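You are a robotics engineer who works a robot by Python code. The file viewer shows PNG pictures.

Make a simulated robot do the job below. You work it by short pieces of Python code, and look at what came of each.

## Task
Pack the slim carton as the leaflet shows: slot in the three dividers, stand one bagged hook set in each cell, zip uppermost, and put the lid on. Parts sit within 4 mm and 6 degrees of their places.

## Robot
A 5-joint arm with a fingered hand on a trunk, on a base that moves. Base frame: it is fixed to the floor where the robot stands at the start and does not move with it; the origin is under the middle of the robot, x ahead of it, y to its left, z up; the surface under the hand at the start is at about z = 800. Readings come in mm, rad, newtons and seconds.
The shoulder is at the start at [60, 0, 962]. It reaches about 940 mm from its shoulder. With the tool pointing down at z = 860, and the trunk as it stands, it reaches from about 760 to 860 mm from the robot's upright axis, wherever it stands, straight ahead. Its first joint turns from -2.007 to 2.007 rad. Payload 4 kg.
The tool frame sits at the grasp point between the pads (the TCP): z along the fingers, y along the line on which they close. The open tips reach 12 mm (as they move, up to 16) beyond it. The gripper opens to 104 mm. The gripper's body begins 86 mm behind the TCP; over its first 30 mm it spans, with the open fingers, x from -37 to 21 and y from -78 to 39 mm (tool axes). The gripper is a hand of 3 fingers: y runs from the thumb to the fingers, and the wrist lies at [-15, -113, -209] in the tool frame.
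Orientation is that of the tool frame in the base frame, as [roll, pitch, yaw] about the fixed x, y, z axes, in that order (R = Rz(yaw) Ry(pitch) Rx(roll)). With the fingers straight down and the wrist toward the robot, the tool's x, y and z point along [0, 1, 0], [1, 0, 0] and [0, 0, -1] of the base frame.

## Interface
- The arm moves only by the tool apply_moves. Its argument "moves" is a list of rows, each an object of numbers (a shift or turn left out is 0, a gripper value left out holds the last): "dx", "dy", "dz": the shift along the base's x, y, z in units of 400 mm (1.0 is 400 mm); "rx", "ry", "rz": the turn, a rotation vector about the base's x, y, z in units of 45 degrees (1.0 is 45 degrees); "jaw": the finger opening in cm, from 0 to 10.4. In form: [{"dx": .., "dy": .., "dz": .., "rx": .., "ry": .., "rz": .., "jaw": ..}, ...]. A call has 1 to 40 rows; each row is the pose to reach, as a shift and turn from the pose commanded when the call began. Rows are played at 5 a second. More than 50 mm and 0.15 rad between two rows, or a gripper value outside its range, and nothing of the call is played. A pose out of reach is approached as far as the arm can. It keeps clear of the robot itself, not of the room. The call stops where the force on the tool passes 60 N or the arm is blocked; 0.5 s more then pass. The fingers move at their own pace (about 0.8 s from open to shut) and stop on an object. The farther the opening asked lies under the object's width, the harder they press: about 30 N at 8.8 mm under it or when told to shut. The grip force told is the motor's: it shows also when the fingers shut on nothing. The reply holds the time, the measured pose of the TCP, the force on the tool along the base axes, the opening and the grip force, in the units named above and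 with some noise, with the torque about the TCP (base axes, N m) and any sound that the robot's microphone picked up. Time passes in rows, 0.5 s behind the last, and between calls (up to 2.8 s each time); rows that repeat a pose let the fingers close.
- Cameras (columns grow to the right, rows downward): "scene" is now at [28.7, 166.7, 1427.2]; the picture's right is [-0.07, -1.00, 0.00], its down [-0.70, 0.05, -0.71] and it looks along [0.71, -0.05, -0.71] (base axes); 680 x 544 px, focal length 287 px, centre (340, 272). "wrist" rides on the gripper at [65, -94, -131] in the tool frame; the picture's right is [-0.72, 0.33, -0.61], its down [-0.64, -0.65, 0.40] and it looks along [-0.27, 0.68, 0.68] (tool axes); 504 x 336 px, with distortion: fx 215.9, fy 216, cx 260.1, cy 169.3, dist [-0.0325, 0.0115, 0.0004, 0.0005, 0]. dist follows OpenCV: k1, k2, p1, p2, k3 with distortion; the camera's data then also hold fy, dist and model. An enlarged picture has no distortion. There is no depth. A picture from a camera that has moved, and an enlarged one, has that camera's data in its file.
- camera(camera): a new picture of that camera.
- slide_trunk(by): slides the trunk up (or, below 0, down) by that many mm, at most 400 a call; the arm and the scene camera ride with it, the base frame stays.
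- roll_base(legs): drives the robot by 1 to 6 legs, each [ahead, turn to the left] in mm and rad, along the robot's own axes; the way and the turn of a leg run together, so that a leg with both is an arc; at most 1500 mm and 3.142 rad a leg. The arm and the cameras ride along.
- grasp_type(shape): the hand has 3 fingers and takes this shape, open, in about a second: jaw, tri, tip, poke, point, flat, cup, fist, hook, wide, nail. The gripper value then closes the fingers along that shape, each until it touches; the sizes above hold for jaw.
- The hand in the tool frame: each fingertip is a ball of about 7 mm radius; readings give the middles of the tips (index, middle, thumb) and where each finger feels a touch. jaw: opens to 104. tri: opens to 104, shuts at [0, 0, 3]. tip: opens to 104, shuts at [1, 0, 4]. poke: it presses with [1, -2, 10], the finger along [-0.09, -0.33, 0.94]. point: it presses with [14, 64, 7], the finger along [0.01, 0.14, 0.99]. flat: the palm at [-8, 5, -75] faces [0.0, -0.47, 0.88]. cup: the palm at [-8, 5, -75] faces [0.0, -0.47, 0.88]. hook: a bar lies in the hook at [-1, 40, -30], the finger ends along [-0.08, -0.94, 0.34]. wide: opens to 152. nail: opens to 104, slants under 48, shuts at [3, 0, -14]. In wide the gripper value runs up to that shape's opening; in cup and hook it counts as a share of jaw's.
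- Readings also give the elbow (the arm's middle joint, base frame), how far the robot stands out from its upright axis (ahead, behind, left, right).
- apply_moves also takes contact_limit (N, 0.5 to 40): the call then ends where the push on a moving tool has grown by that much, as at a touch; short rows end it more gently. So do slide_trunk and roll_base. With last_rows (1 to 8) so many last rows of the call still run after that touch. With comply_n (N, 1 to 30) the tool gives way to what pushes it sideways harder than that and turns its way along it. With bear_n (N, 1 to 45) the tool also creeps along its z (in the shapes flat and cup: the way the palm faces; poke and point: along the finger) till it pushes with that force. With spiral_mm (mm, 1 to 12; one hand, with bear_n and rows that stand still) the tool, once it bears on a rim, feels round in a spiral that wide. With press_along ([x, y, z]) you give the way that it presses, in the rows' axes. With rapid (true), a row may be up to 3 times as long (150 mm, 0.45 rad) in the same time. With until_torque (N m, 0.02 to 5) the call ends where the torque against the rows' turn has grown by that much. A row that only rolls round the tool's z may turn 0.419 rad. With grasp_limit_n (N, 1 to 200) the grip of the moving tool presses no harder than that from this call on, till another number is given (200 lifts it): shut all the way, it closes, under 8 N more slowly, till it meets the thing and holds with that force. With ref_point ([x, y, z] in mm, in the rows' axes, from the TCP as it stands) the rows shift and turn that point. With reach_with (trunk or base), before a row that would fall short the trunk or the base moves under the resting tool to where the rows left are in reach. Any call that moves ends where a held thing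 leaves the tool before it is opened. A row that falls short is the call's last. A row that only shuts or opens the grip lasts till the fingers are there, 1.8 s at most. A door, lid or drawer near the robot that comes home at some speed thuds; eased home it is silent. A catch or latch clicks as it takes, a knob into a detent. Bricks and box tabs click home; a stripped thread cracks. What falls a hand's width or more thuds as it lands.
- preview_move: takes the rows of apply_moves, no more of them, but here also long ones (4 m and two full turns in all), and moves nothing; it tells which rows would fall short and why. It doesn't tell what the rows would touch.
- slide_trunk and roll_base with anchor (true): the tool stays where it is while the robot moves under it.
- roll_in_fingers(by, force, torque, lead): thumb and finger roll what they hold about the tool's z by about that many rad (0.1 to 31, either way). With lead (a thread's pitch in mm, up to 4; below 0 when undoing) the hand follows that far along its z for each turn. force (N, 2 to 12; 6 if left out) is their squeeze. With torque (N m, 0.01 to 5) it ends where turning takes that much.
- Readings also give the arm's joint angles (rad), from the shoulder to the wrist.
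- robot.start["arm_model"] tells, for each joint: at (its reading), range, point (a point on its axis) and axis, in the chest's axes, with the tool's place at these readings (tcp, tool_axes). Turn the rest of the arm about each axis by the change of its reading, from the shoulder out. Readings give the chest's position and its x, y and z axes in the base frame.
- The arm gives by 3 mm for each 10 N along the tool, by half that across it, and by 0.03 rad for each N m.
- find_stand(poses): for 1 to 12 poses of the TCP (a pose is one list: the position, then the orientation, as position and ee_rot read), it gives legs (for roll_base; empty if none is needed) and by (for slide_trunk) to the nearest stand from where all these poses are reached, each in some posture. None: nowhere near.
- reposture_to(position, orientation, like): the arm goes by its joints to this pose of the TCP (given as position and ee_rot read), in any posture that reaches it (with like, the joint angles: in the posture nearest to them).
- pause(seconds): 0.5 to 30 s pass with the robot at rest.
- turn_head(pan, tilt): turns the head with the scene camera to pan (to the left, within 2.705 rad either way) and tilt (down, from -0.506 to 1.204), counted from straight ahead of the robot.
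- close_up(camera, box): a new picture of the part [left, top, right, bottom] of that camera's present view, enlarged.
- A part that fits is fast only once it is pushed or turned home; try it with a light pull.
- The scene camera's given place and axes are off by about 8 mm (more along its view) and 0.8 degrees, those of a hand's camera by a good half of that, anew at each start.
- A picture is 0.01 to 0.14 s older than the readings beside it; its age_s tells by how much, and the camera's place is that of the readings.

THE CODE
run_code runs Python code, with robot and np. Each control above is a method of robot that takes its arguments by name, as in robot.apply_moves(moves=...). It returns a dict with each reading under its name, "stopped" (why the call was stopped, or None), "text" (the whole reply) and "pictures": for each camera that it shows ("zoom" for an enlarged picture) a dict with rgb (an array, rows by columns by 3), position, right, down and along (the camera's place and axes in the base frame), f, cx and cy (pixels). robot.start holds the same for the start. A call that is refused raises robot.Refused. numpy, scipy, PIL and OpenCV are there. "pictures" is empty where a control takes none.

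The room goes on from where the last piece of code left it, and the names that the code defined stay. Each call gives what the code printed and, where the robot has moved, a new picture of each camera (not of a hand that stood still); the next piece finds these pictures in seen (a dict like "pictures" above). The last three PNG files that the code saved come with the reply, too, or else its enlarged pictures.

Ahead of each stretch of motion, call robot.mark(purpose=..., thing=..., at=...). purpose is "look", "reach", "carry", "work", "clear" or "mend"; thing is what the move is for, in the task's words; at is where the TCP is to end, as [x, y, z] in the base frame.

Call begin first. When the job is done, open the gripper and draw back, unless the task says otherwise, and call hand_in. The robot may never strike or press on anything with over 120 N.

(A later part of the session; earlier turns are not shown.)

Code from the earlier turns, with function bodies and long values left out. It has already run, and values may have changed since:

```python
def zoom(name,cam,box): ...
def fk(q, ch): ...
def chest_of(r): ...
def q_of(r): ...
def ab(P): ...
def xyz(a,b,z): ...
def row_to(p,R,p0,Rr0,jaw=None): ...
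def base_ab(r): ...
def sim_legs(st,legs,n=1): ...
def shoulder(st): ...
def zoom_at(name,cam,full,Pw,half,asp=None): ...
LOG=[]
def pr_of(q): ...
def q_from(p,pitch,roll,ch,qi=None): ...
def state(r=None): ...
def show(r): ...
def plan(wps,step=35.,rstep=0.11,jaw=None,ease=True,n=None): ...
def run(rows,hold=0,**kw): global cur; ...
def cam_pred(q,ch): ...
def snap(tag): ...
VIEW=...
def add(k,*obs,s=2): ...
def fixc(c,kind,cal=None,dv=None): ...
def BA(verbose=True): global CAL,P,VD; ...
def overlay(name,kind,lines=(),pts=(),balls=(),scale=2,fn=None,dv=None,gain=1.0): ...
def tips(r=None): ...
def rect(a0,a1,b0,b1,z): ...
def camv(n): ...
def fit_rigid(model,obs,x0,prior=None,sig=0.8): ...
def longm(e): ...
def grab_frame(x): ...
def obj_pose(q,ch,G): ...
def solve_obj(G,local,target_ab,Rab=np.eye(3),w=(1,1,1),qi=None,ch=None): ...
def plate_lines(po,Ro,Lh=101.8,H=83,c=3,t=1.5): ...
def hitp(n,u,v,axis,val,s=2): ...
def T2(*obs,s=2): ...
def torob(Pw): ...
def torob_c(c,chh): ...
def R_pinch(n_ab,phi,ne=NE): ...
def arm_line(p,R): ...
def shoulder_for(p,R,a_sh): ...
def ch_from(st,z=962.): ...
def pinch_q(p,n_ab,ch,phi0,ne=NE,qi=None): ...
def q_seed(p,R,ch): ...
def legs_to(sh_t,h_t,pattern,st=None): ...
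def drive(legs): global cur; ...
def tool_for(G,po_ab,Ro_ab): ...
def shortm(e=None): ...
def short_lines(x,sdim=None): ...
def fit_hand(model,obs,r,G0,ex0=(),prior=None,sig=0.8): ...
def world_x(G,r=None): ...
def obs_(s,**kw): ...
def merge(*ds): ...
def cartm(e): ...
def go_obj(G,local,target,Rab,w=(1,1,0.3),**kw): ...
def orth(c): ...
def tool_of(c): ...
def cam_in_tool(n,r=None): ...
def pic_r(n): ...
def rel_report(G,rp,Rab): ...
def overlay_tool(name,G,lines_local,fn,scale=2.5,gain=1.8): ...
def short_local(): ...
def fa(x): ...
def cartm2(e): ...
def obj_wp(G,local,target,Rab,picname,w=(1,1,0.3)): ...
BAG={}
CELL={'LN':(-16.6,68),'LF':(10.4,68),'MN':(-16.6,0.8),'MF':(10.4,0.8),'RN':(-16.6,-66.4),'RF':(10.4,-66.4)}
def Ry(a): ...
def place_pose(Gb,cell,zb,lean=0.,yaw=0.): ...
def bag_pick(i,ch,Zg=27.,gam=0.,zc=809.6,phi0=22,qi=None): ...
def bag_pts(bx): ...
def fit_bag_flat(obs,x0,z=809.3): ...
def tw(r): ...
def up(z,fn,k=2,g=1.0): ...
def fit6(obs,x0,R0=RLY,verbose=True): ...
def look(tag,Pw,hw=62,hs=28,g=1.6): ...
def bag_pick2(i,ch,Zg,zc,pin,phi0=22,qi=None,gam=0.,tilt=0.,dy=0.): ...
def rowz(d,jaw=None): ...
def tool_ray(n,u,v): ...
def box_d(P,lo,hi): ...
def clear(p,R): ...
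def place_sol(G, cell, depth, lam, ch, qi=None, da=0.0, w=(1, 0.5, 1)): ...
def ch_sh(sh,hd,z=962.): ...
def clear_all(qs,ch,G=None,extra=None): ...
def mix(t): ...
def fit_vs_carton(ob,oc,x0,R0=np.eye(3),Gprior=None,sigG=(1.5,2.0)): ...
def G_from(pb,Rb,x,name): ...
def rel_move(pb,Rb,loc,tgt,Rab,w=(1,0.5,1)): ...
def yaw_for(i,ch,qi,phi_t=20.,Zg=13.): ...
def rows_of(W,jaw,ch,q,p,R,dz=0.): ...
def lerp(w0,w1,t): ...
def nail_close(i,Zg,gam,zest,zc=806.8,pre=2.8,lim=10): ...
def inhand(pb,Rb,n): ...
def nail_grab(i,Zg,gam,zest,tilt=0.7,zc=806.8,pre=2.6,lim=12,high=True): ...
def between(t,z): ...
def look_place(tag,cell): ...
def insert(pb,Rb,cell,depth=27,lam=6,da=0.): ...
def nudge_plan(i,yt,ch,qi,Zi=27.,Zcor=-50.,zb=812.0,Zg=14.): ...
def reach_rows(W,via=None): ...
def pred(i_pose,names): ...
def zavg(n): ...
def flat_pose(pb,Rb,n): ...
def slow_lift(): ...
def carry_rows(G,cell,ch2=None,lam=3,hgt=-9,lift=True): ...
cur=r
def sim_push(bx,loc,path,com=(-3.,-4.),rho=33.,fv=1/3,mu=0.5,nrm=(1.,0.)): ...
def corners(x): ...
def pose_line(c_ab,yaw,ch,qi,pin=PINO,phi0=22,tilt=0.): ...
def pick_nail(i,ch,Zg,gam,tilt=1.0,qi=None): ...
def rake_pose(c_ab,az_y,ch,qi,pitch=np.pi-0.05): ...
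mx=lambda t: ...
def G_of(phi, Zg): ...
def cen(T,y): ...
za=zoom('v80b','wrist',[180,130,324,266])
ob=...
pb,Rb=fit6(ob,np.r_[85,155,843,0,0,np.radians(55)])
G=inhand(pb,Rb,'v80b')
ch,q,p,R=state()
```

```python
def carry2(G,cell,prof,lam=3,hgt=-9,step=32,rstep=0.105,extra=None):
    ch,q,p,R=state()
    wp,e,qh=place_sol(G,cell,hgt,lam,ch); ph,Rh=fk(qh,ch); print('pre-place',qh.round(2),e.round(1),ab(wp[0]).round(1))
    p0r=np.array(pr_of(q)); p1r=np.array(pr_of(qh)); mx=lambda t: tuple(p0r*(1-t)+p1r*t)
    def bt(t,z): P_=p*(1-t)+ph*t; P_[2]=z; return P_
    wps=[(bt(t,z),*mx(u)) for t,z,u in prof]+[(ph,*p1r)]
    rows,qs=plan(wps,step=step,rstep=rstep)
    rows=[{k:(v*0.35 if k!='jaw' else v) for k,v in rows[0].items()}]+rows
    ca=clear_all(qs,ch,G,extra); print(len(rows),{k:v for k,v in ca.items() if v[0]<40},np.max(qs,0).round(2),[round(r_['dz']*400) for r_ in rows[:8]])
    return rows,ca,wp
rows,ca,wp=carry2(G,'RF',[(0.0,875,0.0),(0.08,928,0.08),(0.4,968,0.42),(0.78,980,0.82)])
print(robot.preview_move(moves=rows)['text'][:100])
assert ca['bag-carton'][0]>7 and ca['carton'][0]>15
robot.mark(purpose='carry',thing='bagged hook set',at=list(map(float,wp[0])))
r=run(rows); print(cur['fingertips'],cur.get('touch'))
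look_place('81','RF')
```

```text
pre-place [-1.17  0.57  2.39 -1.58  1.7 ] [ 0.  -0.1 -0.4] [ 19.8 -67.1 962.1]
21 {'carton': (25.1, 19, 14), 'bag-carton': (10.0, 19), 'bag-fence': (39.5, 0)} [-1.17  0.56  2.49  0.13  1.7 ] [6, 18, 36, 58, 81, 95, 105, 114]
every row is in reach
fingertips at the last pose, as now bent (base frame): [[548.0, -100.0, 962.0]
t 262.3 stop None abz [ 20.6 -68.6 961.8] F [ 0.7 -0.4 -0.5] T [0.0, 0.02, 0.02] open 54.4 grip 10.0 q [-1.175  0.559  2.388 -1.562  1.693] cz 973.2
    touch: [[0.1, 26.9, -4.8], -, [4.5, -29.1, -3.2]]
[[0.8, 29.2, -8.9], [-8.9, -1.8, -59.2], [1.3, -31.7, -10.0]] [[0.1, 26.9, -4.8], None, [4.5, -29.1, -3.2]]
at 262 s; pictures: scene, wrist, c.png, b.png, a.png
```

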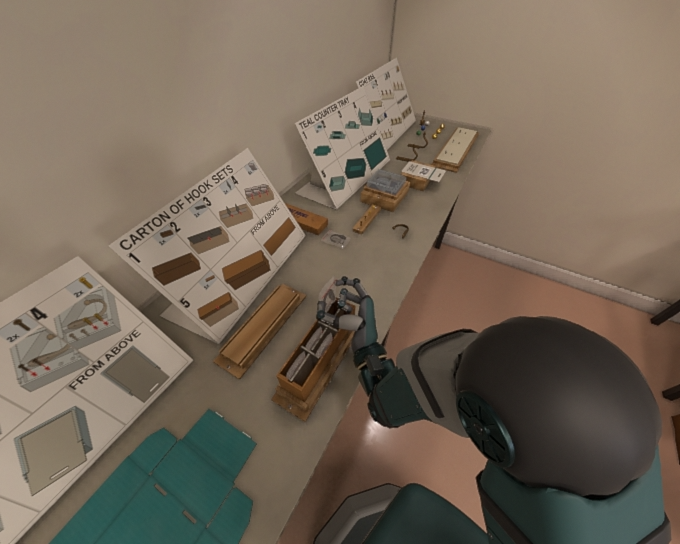

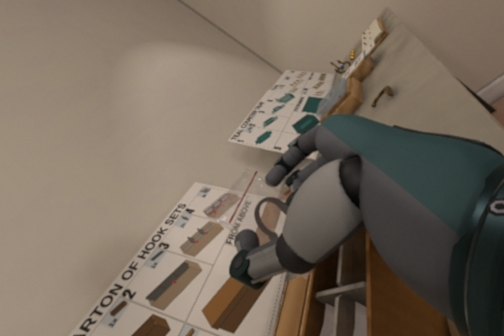

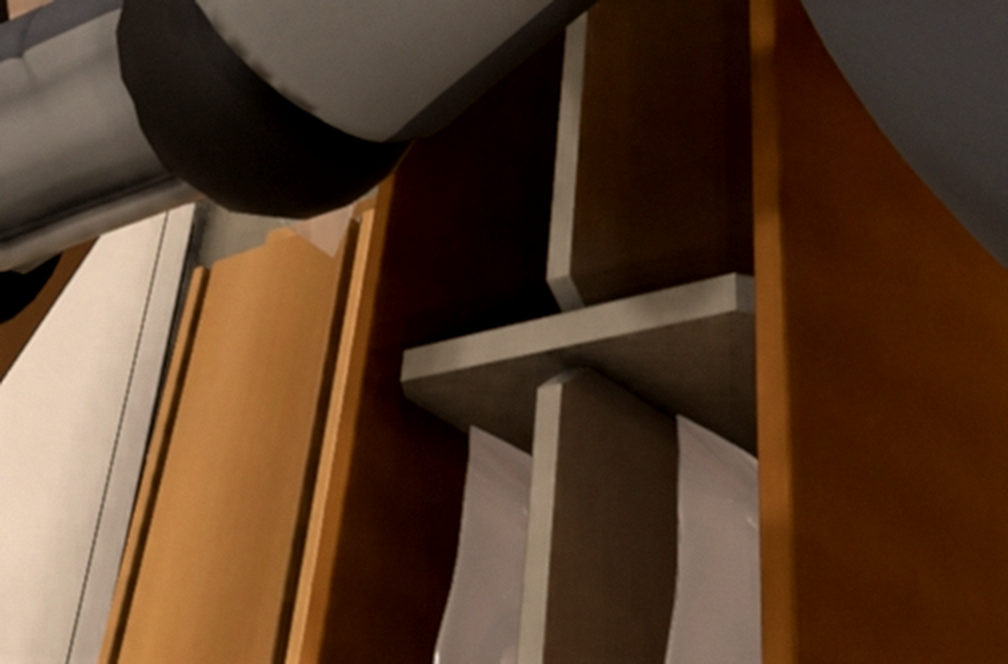

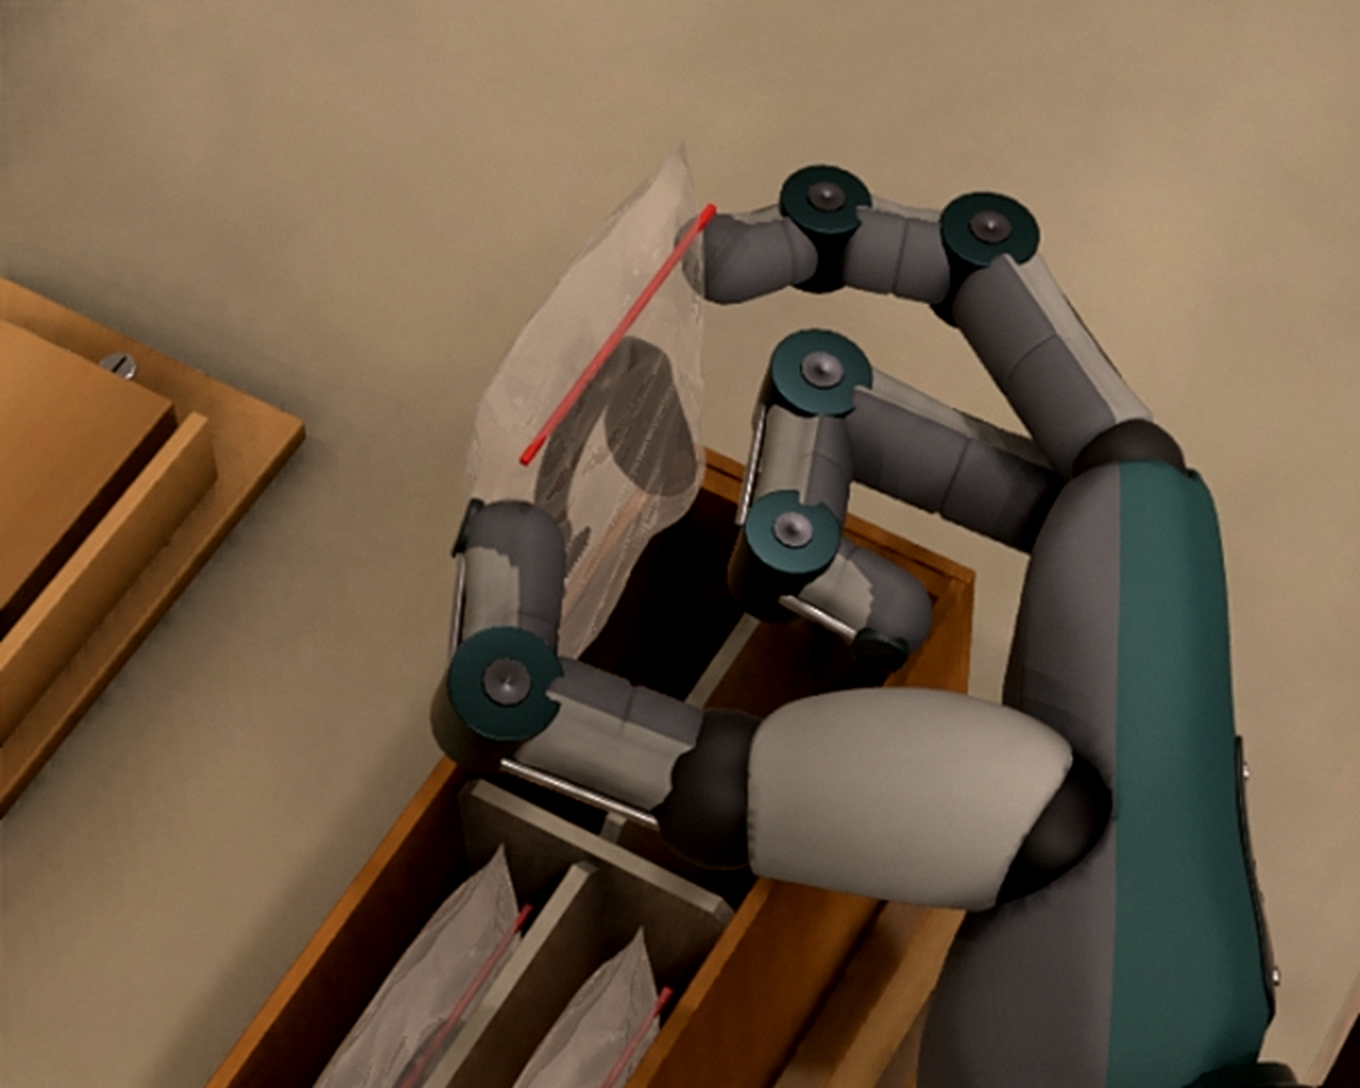

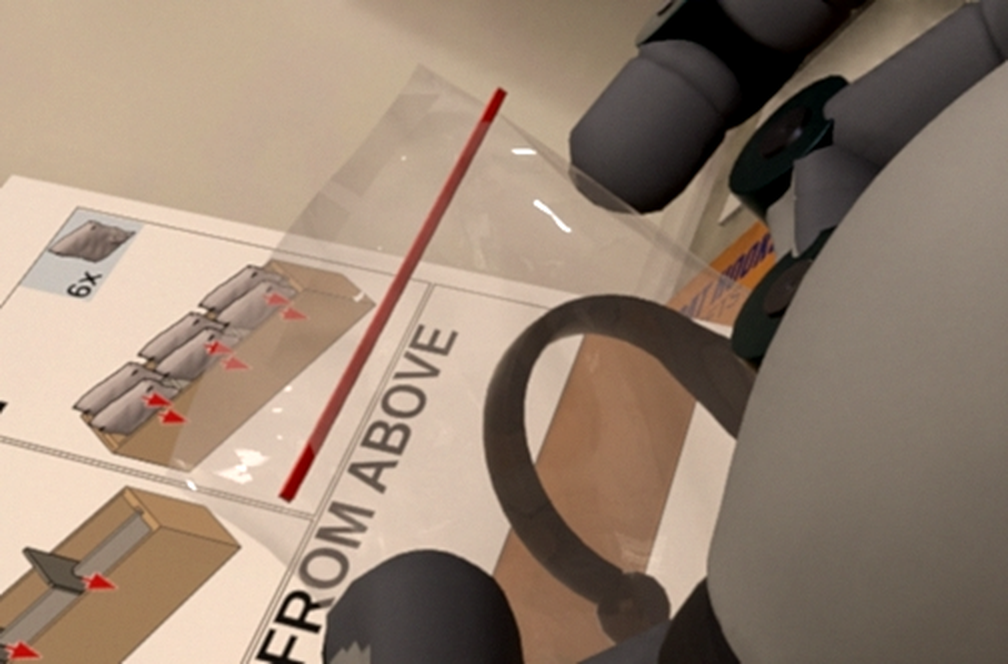

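```python
ob=obs_(2,zL=[('v81b',286,499),('v81h',524,463)],zR=[('v81b',502,90),('v81h',712,207)],tl=[('v81b',166,465)],tr=[('v81b',420,64),('v81h',682,143)],ball=[('v81b',633,608)],bl=[('v81a',334,258)])
oc=obs_(2,s2L=[('v81a',550,385),('v81h',579,864)],s2R=[('v81a',559,277),('v81h',617,816)],h2fR=[('v81a',404,351),('v81h',478,779)],h2fL=[('v81a',402,380),('v81h',469,791)],h2nR=[('v81a',736,273),('v81h',722,899)],h2nL=[('v81a',737,311),('v81h',712,912)],nR=[('v81h',975,571)])
pb,Rb,x=fit_vs_carton(ob,oc,np.r_[10,-67,946,0,0.05,0],Gprior=G)
G=inhand(pb+x[6:9],Rb,'v81b')
c=CELL['RF']
for depth,lam in ((27,6),(30,6),(27,4)):
    wp,Gc=rel_move(pb,Rb,[0,0,-40.5+depth],[c[0]+0.5,c[1],896.5],Ry(np.radians(lam)))
```

```text
pos [ 14.6 -68.1 944.6] rot deg [ 0.6 -2.4  0.6] offw [-1.1  2.  -0.2] offs [ 1.4  1.8 -0.5] 
res [-0.7 -3.3  1.2 -0.6  1.1 -1.   0.5 -0.4  0.1  4.3 -0.3 -0.4 -0.4 -1.8  0.3  1.1 -0.   0.7 -0.8  0.9  0.   1.7 -1.3  0.3 -2.7  1.7  1.1 -1.8  2.2 -1.  -0.1
 -1.1  1.6  0.2  0.5  0.1 -0.6 -1.5  0.2 -0.4 -0.5 -0.4 -1.3  2.3 -0.6  1.1 -0.1  0.8  1.  -0.3  0.4  0.4  0.   0.3 -3.   0.5]
bottom seam centre [ 20.1 -67.7 904.3] shoulder centre [ 15.7 -67.9 916.6]
G [-14.8  -1.4  -9.9] rel lean 10.2 skew 1.4 tilt -1.3
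tip [ -2.5 -30.1  16.2] touch [  1.8 -27.9  16.2]
tip [-2.2 30.8 15. ] touch [ 3.8 28.1 19.5]
shift [  0.4   1.8 -35.9] q [-1.17  0.58  2.4  -1.49  1.59] err [ 0.  -0.  -0.2] {'carton': (7.7, 14), 'holder': (74.1, 56), 'table': (57.8, 56), 'rack': (148.9, 3), 'board': (341.9, 2), 'screws': (356.8, 2), 'lid': (340.8, 1), 'fence': (59.4, 34), 'rackplate': (157.3, 3)}
shift [  0.    1.8 -38.9] q [-1.17  0.59  2.4  -1.5   1.59] err [ 0.  -0.  -0.2] {'carton': (5.5, 10), 'holder': (72.0, 56), 'table': (55.0, 56), 'rack': (147.2, 3), 'board': (341.1, 2), 'screws': (356.2, 1), 'lid': (340.2, 1), 'fence': (56.8, 34), 'rackplate': (155.4, 3)}
shift [ -0.7   1.8 -35.5] q [-1.17  0.6   2.4  -1.53  1.61] err [ 0.  -0.  -0.1] {'carton': (7.5, 10), 'holder': (70.7, 56), 'table': (53.5, 56), 'rack': (149.7, 3), 'board': (341.9, 2), 'screws': (356.9, 2), 'lid': (341.4, 1), 'fence': (56.9, 34), 'rackplate': (158.1, 3)}
at 262 s; pictures: none, as the robot has not moved
```

```python
r=insert(pb,Rb,'RF',30,5); print(cur['fingertips'],cur.get('touch'))
look_place('82','RF')
```

```text
shift [ 0.4  1.9 -6.1] q [-1.18  0.5   2.42 -1.45  1.61] err [ 0. -0. -0.] {'carton': (26.2, 14), 'holder': (93.8, 56), 'table': (81.8, 56), 'rack': (169.0, 3), 'board': (351.9, 2), 'screws': (364.6, 2), 'lid': (350.2, 1), 'fence': (81.1, 56), 'rackplate': (179.7, 3)}
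shift [ -0.4   1.8 -38.7] q [-1.17  0.6   2.4  -1.52  1.6 ] err [ 0.  -0.  -0.2] {'carton': (5.0, 10), 'holder': (70.3, 56), 'table': (52.9, 56), 'rack': (147.6, 3), 'board': (341.1, 2), 'screws': (356.2, 2), 'lid': (340.4, 1), 'fence': (55.5, 34), 'rackplate': (155.8, 3)}
t 264.3 stop None abz [ 20.2 -66.5 923.7] F [-0.1 -0.5  0.1] T [-0.01, 0.02, 0.01] open 54.4 grip 10.2 q [-1.173  0.604  2.395 -1.522  1.611] cz 973.2
    touch: [[-0.1, 26.5, -4.8], -, [4.8, -29.3, -3.5]]
[[0.8, 29.2, -8.9], [-8.9, -1.8, -59.2], [1.3, -31.7, -10.0]] [[-0.1, 26.5, -4.8], None, [4.8, -29.3, -3.5]]
at 264 s; pictures: scene, wrist, c.png, b.png, a.png
```

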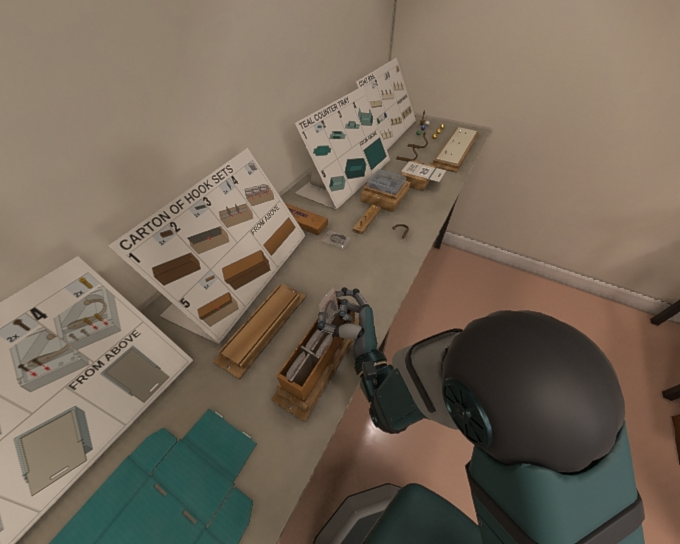

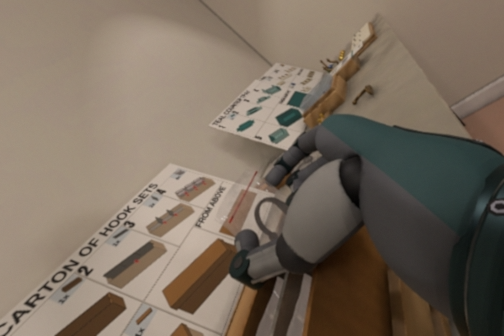

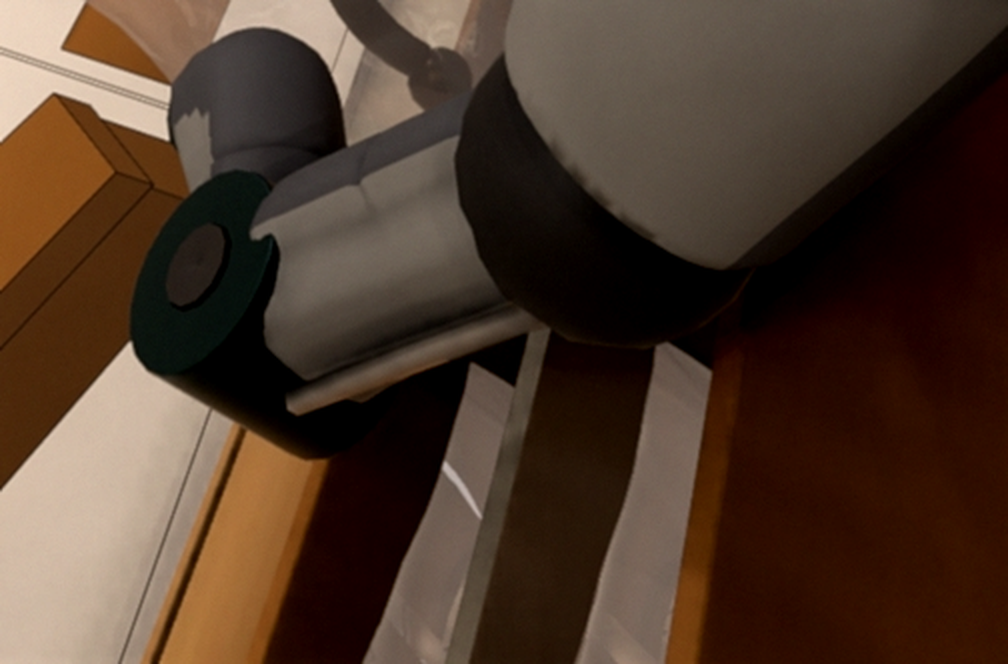

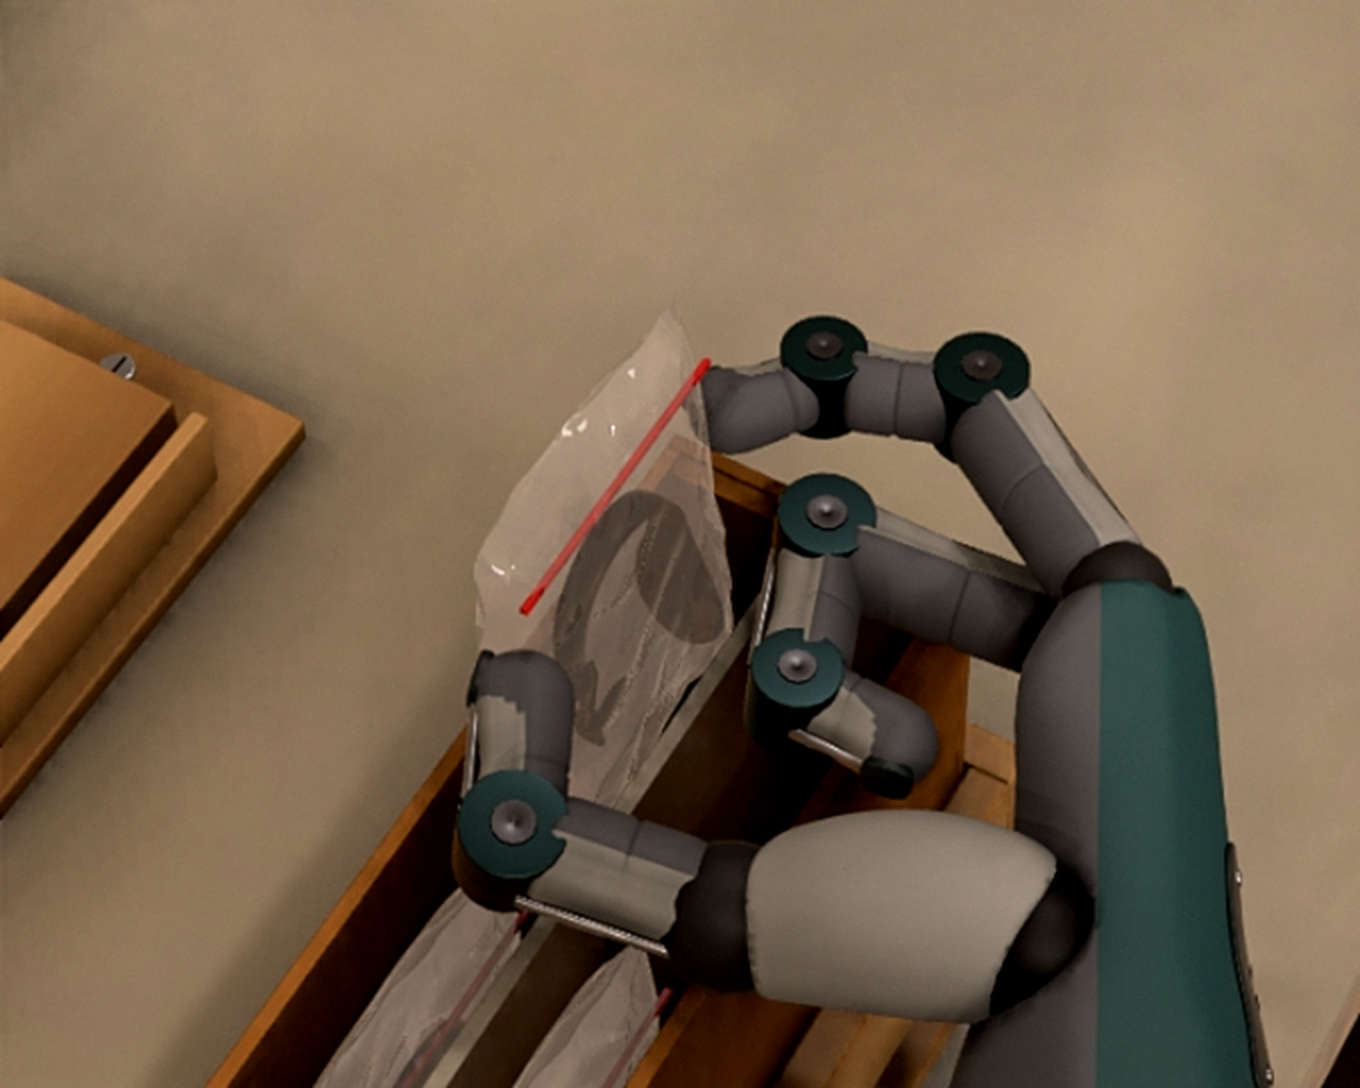

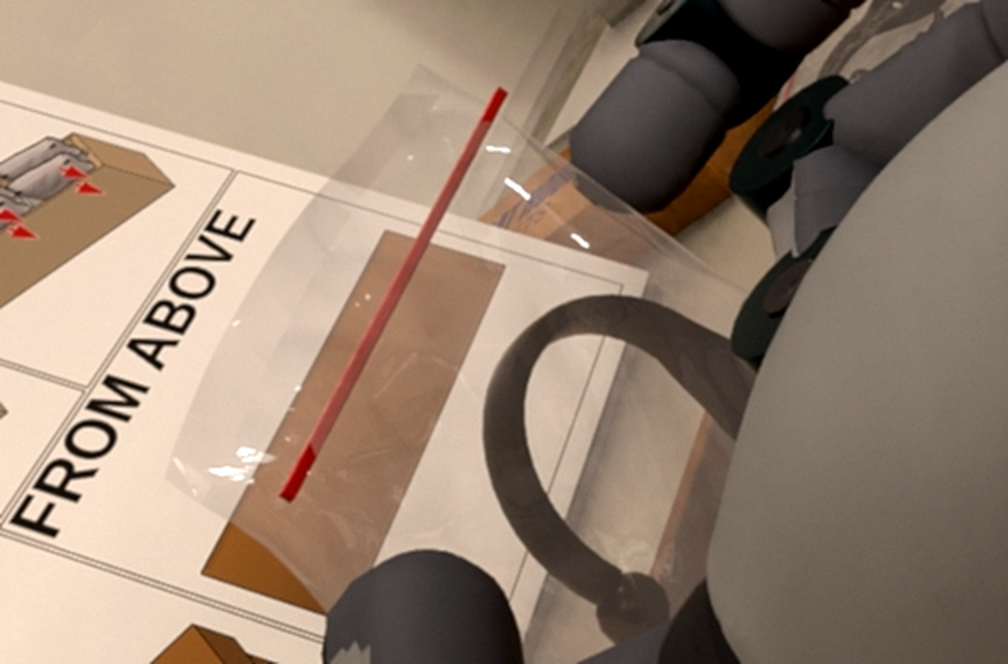

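```python
robot.mark(purpose='clear',thing='bagged hook set',at=list(map(float,cur['position'])))
r=run([{'jaw':5.8},{'jaw':6.6},{'jaw':6.6}],grasp_limit_n=10); print(r['text'][-300:])
w,s=snap('v83'); VIEW['v83s']='83s'; VIEW['v83w']='83w'
zh=zoom_at('v83h','scene',s,xyz(2,-61,915),42); up(zh,'/tmp/b.png',2,1.7); VIEW['v83h']='83s'
zh=zoom_at('v83g','scene',s,xyz(*BAG[5][:2],809),24); up(zh,'/tmp/c.png',2,1.5); VIEW['v83g']='83s'; pred(BAG[5],['v83g'])
```

```text
t 265.8 stop None abz [ 20.2 -66.3 923.9] F [ 0.3 -0.1  1.2] T [-0.01, 0.02, -0.03] open 66.0 grip 0.0 q [-1.173  0.602  2.395 -1.522  1.609] cz 973.2
    mean force: [0.05, -0.09, 0.07]
 [0.175, -0.175]
trunk travel left (down, up): [-486.0, 504.0]
robot x, y, heading: [52.3, 196.7, -1.624]
stands out: [308.0, 286.0, 535.0, 326.0]
chest position: [51.4, 198.7, 973.2]
chest axes: [[-0.0548, -0.9985, 0.0], [0.9985, -0.0548, -0.0002], [0.0002, 0.0, 1.0]]
head pan, tilt: [0.798, 0.852]
v83g {'zL': (268, 615), 'zR': (503, 334), 'ball': (590, 672), 'bl': (836, 877), 'br': (1066, 572), 'tl': (198, 638), 'tr': (453, 346)}
at 266 s; pictures: scene, wrist, b.png, c.png
```

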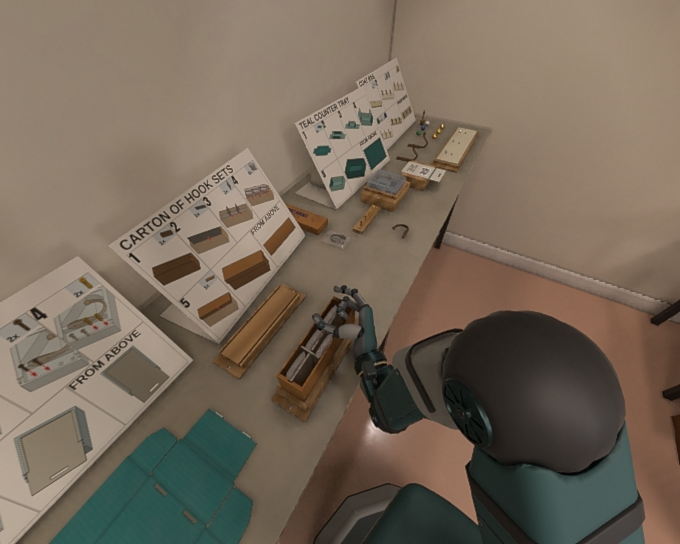

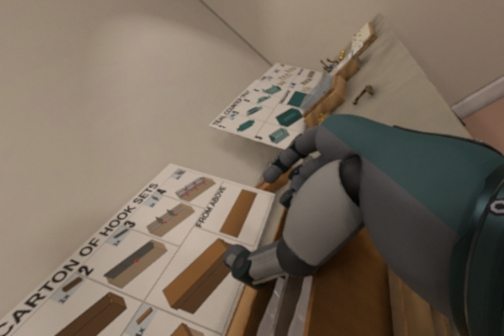

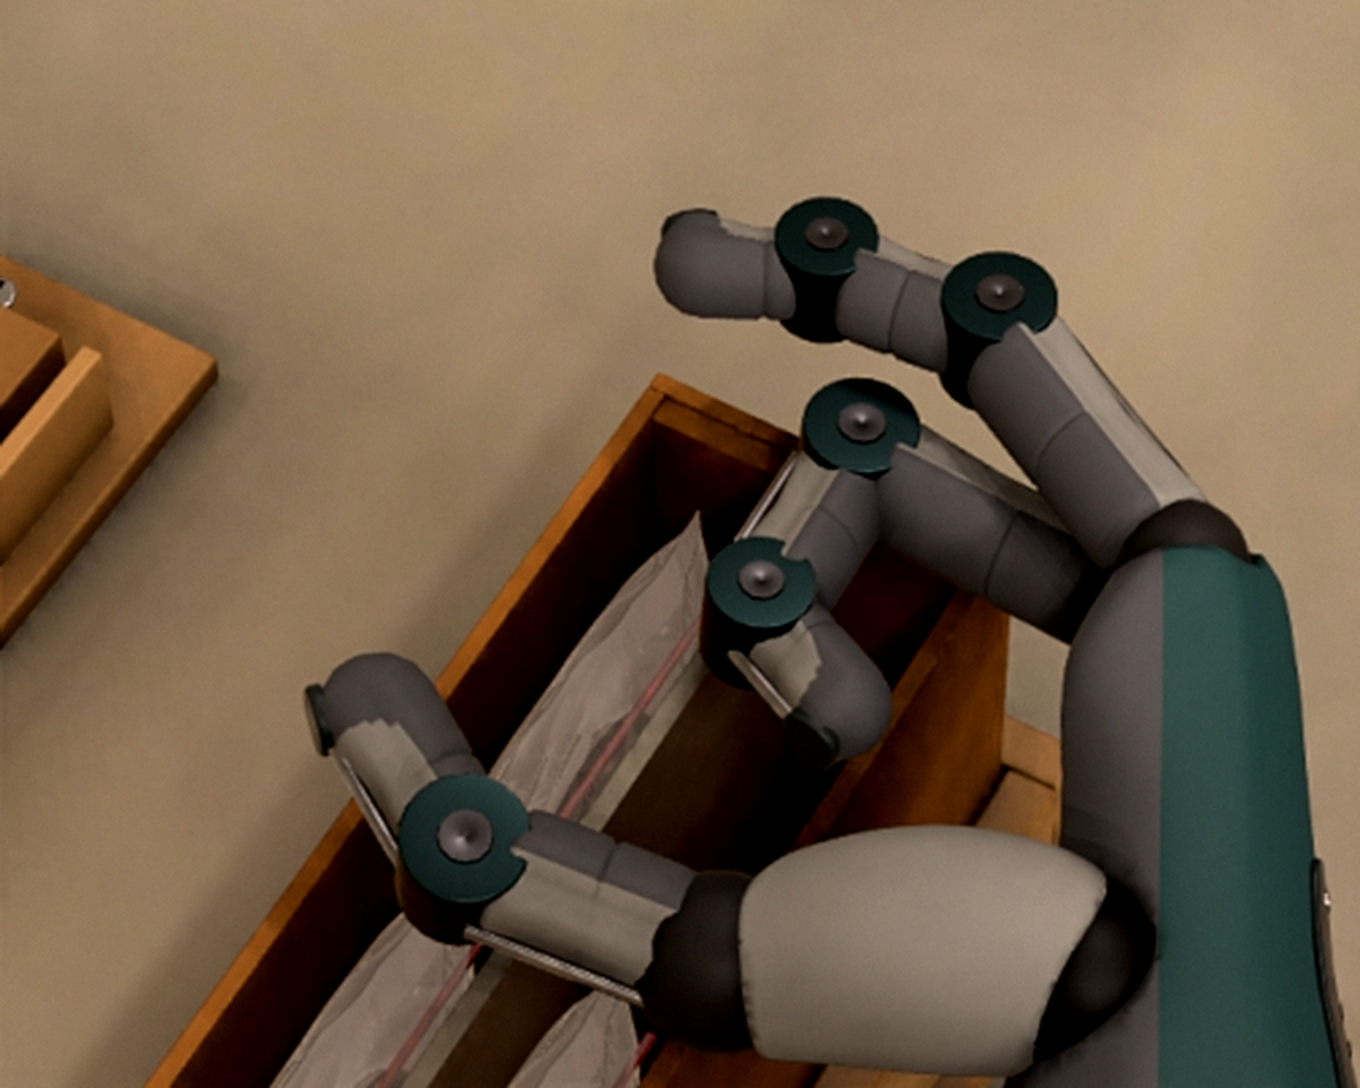

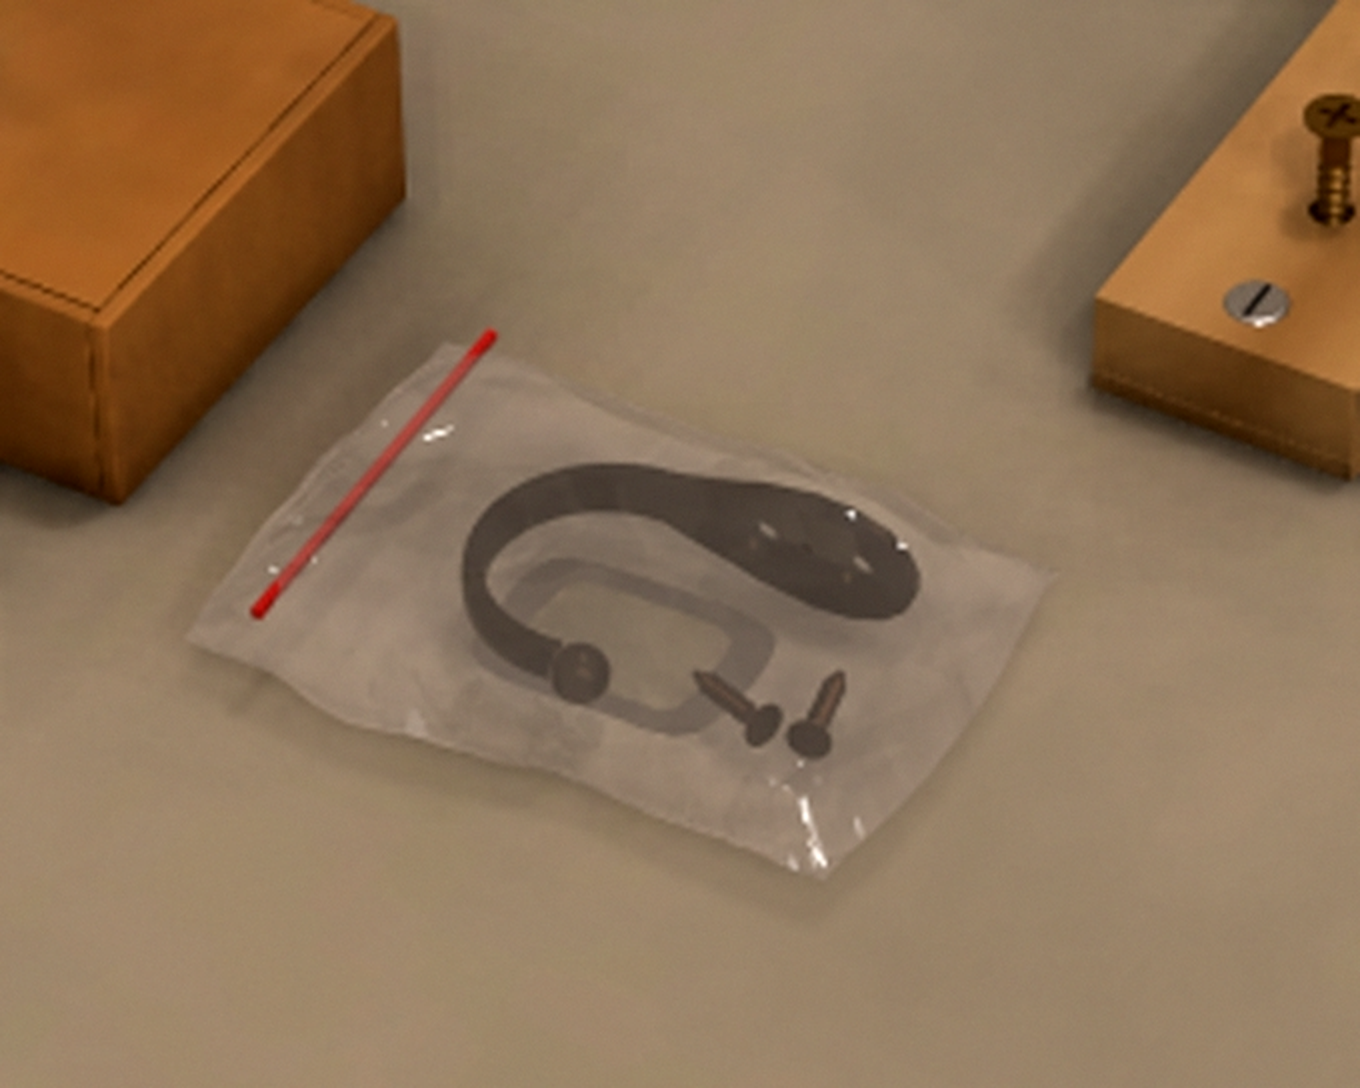

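```python
ob=obs_(2,zL=[('v83g',257,616)],zR=[('v83g',492,332)],tl=[('v83g',186,639)],tr=[('v83g',447,343)],bl=[('v83g',825,877)],br=[('v83g',1055,572)],ball=[('v83g',580,672)])
x5=fit_bag_flat(ob,BAG[5])
print('carton fR',hitp('v83h',659,373,2,896.5).round(1),'lid',hitp('v83g',122,503,2,800.5).round(1),hitp('v83g',405,198,2,800.5).round(1),'board',hitp('v83g',1092,385,2,800.5).round(1))
ch,q,p,R=state(); b0=base_ab(cur); print(b0,shoulder(b0))
BAG[5]=np.r_[169.0,-360.3,x5[2]]
for d in (0,15,25,35,45):
    st=sim_legs(b0,[[d,0]])[-1]; ch2=ch_from(st,973.)
    qi=np.array([-1.0,1.2,0.6,0.6,0.5])
    try:
        yt=yaw_for(5,ch2,qi,phi_t=19); W,bn=nudge_plan(5,yt,ch2,qi,Zcor=-46)
        for w_ in W:
            qq,e=q_from(*w_,ch2,qi); print('  ',d,shoulder(st).round(0),qq.round(2),round(e,1))
    except Exception as ex: print(d,ex)
    wp,e,qq=place_sol(G,'RN',30,5,ch2); print('  place',qq.round(2),e.round(1))
```

```text
bag [ 169.7 -359.2] 1.5 [ 0.1 -0.7  1.   0.5  0.6 -0.9 -1.7  1.3 -0.1 -0.2  0.2  0.2 -0.2 -0. ]
carton fR [  26.4 -103.8  896.5] lid [ 231.7 -350.6  800.5] [ 231.4 -413.3  800.5] board [ 143.8 -423.2  800.5]
(np.float64(-410.0417923279732), np.float64(301.59837291415096), np.float64(-1.8437898030273616)) [-426.219  243.82 ]
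c0 [ 182.  -359.5] c1 [ 187.4 -328.8] c2 [ 178.8 -338.1] bag -> [ 165.4 -343.7] 22.7
   0 [-426.  244.] [-1.03  1.4   0.21  0.75  0.5 ] 12.3
   0 [-426.  244.] [-1.03  1.43  0.21  0.72  0.49] 12.0
   0 [-426.  244.] [-1.06  1.42  0.21  0.77  0.5 ] 3.0
   0 [-426.  244.] [-1.04  1.42  0.21  0.78  0.49] 3.7
  place [-1.14  0.59  2.46 -1.58  1.61] [ 0.1 -0.4 -2.2]
c0 [ 182.1 -359.5] c1 [ 187.4 -328.9] c2 [ 178.9 -338.2] bag -> [ 165.5 -343.8] 22.6
   15 [-430.  229.] [-1.04  1.4   0.21  0.77  0.51] 8.3
   15 [-430.  229.] [-1.04  1.43  0.21  0.74  0.5 ] 8.0
   15 [-430.  229.] [-1.07  1.36  0.34  0.73  0.52] 0.0
   15 [-430.  229.] [-1.06  1.42  0.21  0.8   0.5 ] 0.1
  place [-1.16  0.59  2.48 -1.58  1.61] [ 0.  -0.1 -0.7]
c0 [ 182.1 -359.4] c1 [ 187.5 -329. ] c2 [ 178.9 -338.3] bag -> [ 165.5 -343.9] 22.6
   25 [-433.  220.] [-1.05  1.4   0.21  0.78  0.51] 5.8
   25 [-433.  220.] [-1.05  1.43  0.21  0.76  0.51] 5.4
   25 [-433.  220.] [-1.08  1.28  0.5   0.65  0.53] 0.0
   25 [-433.  220.] [-1.07  1.29  0.46  0.67  0.51] 0.0
  place [-1.18  0.58  2.49 -1.59  1.6 ] [-0.   0.1  0.3]
c0 [ 182.2 -359.4] c1 [ 187.5 -329.1] c2 [ 178.9 -338.4] bag -> [ 165.5 -343.9] 22.5
   35 [-436.  210.] [-1.06  1.39  0.21  0.8   0.52] 3.4
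   35 [-436.  210.] [-1.06  1.43  0.21  0.77  0.52] 2.9
   35 [-436.  210.] [-1.09  1.23  0.59  0.6   0.55] 0.0
   35 [-436.  210.] [-1.08  1.24  0.57  0.61  0.53] 0.0
  place [-1.2   0.58  2.5  -1.59  1.6 ] [-0.1  0.2  1.4]
c0 [ 181.9 -359.5] c1 [ 187.3 -328.6] c2 [ 178.8 -338. ] bag -> [ 165.4 -343.6] 22.9
   45 [-438.  200.] [-1.07  1.39  0.21  0.81  0.52] 1.4
   45 [-438.  200.] [-1.07  1.42  0.21  0.79  0.51] 0.9
   45 [-438.  200.] [-1.1   1.19  0.66  0.56  0.55] 0.0
   45 [-438.  200.] [-1.09  1.2   0.65  0.58  0.53] 0.0
  place [-1.22  0.57  2.51 -1.6   1.6 ] [-0.1  0.4  2.4]
at 266 s; pictures: none, as the robot has not moved
```

```python
for Zi in (27,21):
    o,loc=sim_push(np.r_[0,0,0.],(Zi,-28.5),[(3,25)],nrm=(0.,1.)); print(Zi,o[-1][:2].round(1),np.degrees(o[-1][2]).round(1),'Zcor',round(-o[-1][1]/np.sin(o[-1][2]),1))
ch,q,p,R=state(); pr=pr_of(q)
wps=[(p+xyz(10,-6,22)-xyz(0,0,0),pr[0]+0.05,pr[1]-0.05,6.5),(p+xyz(38,-22,46)-xyz(0,0,0),pr[0]+0.2,pr[1]-0.2,6.4)]
rows,qs=plan(wps,step=30); print(len(rows),{k:v for k,v in clear_all(qs,ch).items() if v[0]<40},[clear(*fk(q_,ch))['carton'] for q_ in qs])
robot.mark(purpose='reach',thing='bagged hook set',at=list(map(float,xyz(182,-355,810))))
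r=run(rows)
r=drive([[44.,0.]])
```

```text
27 [-5.  14.4] 19.4 Zcor -43.4
21 [-4.7 17.3] 17.6 Zcor -57.4
4 {'carton': (13.0, 0, 14)} [(13.0, 14), (28.3, 34), (42.0, 34), (49.8, 34)]
t 267.1 stop None abz [ 59.6 -90.1 970.8] F [ 0.4 -0.4  0.1] T [-0.02, 0.02, -0.04] open 64.1 grip 0.1 q [-1.18   0.342  2.295 -0.962  1.41 ] cz 973.2
base [-423.7  259. ] -105.6 shoulder [-439.8  201.3]
t 268.3 stop None abz [  46.  -132.2  971.5] F [-0.1  0.1  1. ] T [0.0, -0.01, 0.0] open 64.1 grip 0.0 q [-1.18   0.344  2.295 -0.963  1.407] cz 971.6
at 268 s; pictures: scene, wrist
```

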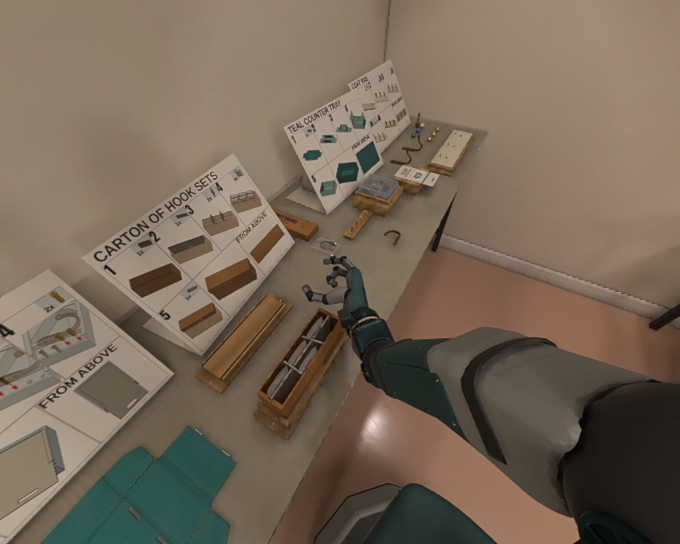

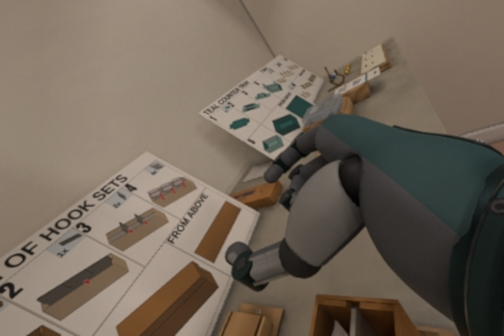

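```python
w,s=snap('v84'); VIEW['v84s']='84s'; VIEW['v84w']='84w'
zh=zoom_at('v84g','scene',s,xyz(*BAG[5][:2],809),24); up(zh,'/tmp/c.png',2,1.5); VIEW['v84g']='84s'; pred(BAG[5],['v84g'])
zh=zoom_at('v84h','scene',s,xyz(0,0,890),75); up(zh,'/tmp/b.png',2,1.7); VIEW['v84h']='84s'
```

```text
v84g {'zL': (261, 619), 'zR': (508, 329), 'ball': (584, 677), 'bl': (826, 886), 'br': (1069, 573), 'tl': (192, 640), 'tr': (461, 340)}
at 268 s; pictures: c.png, b.png
```

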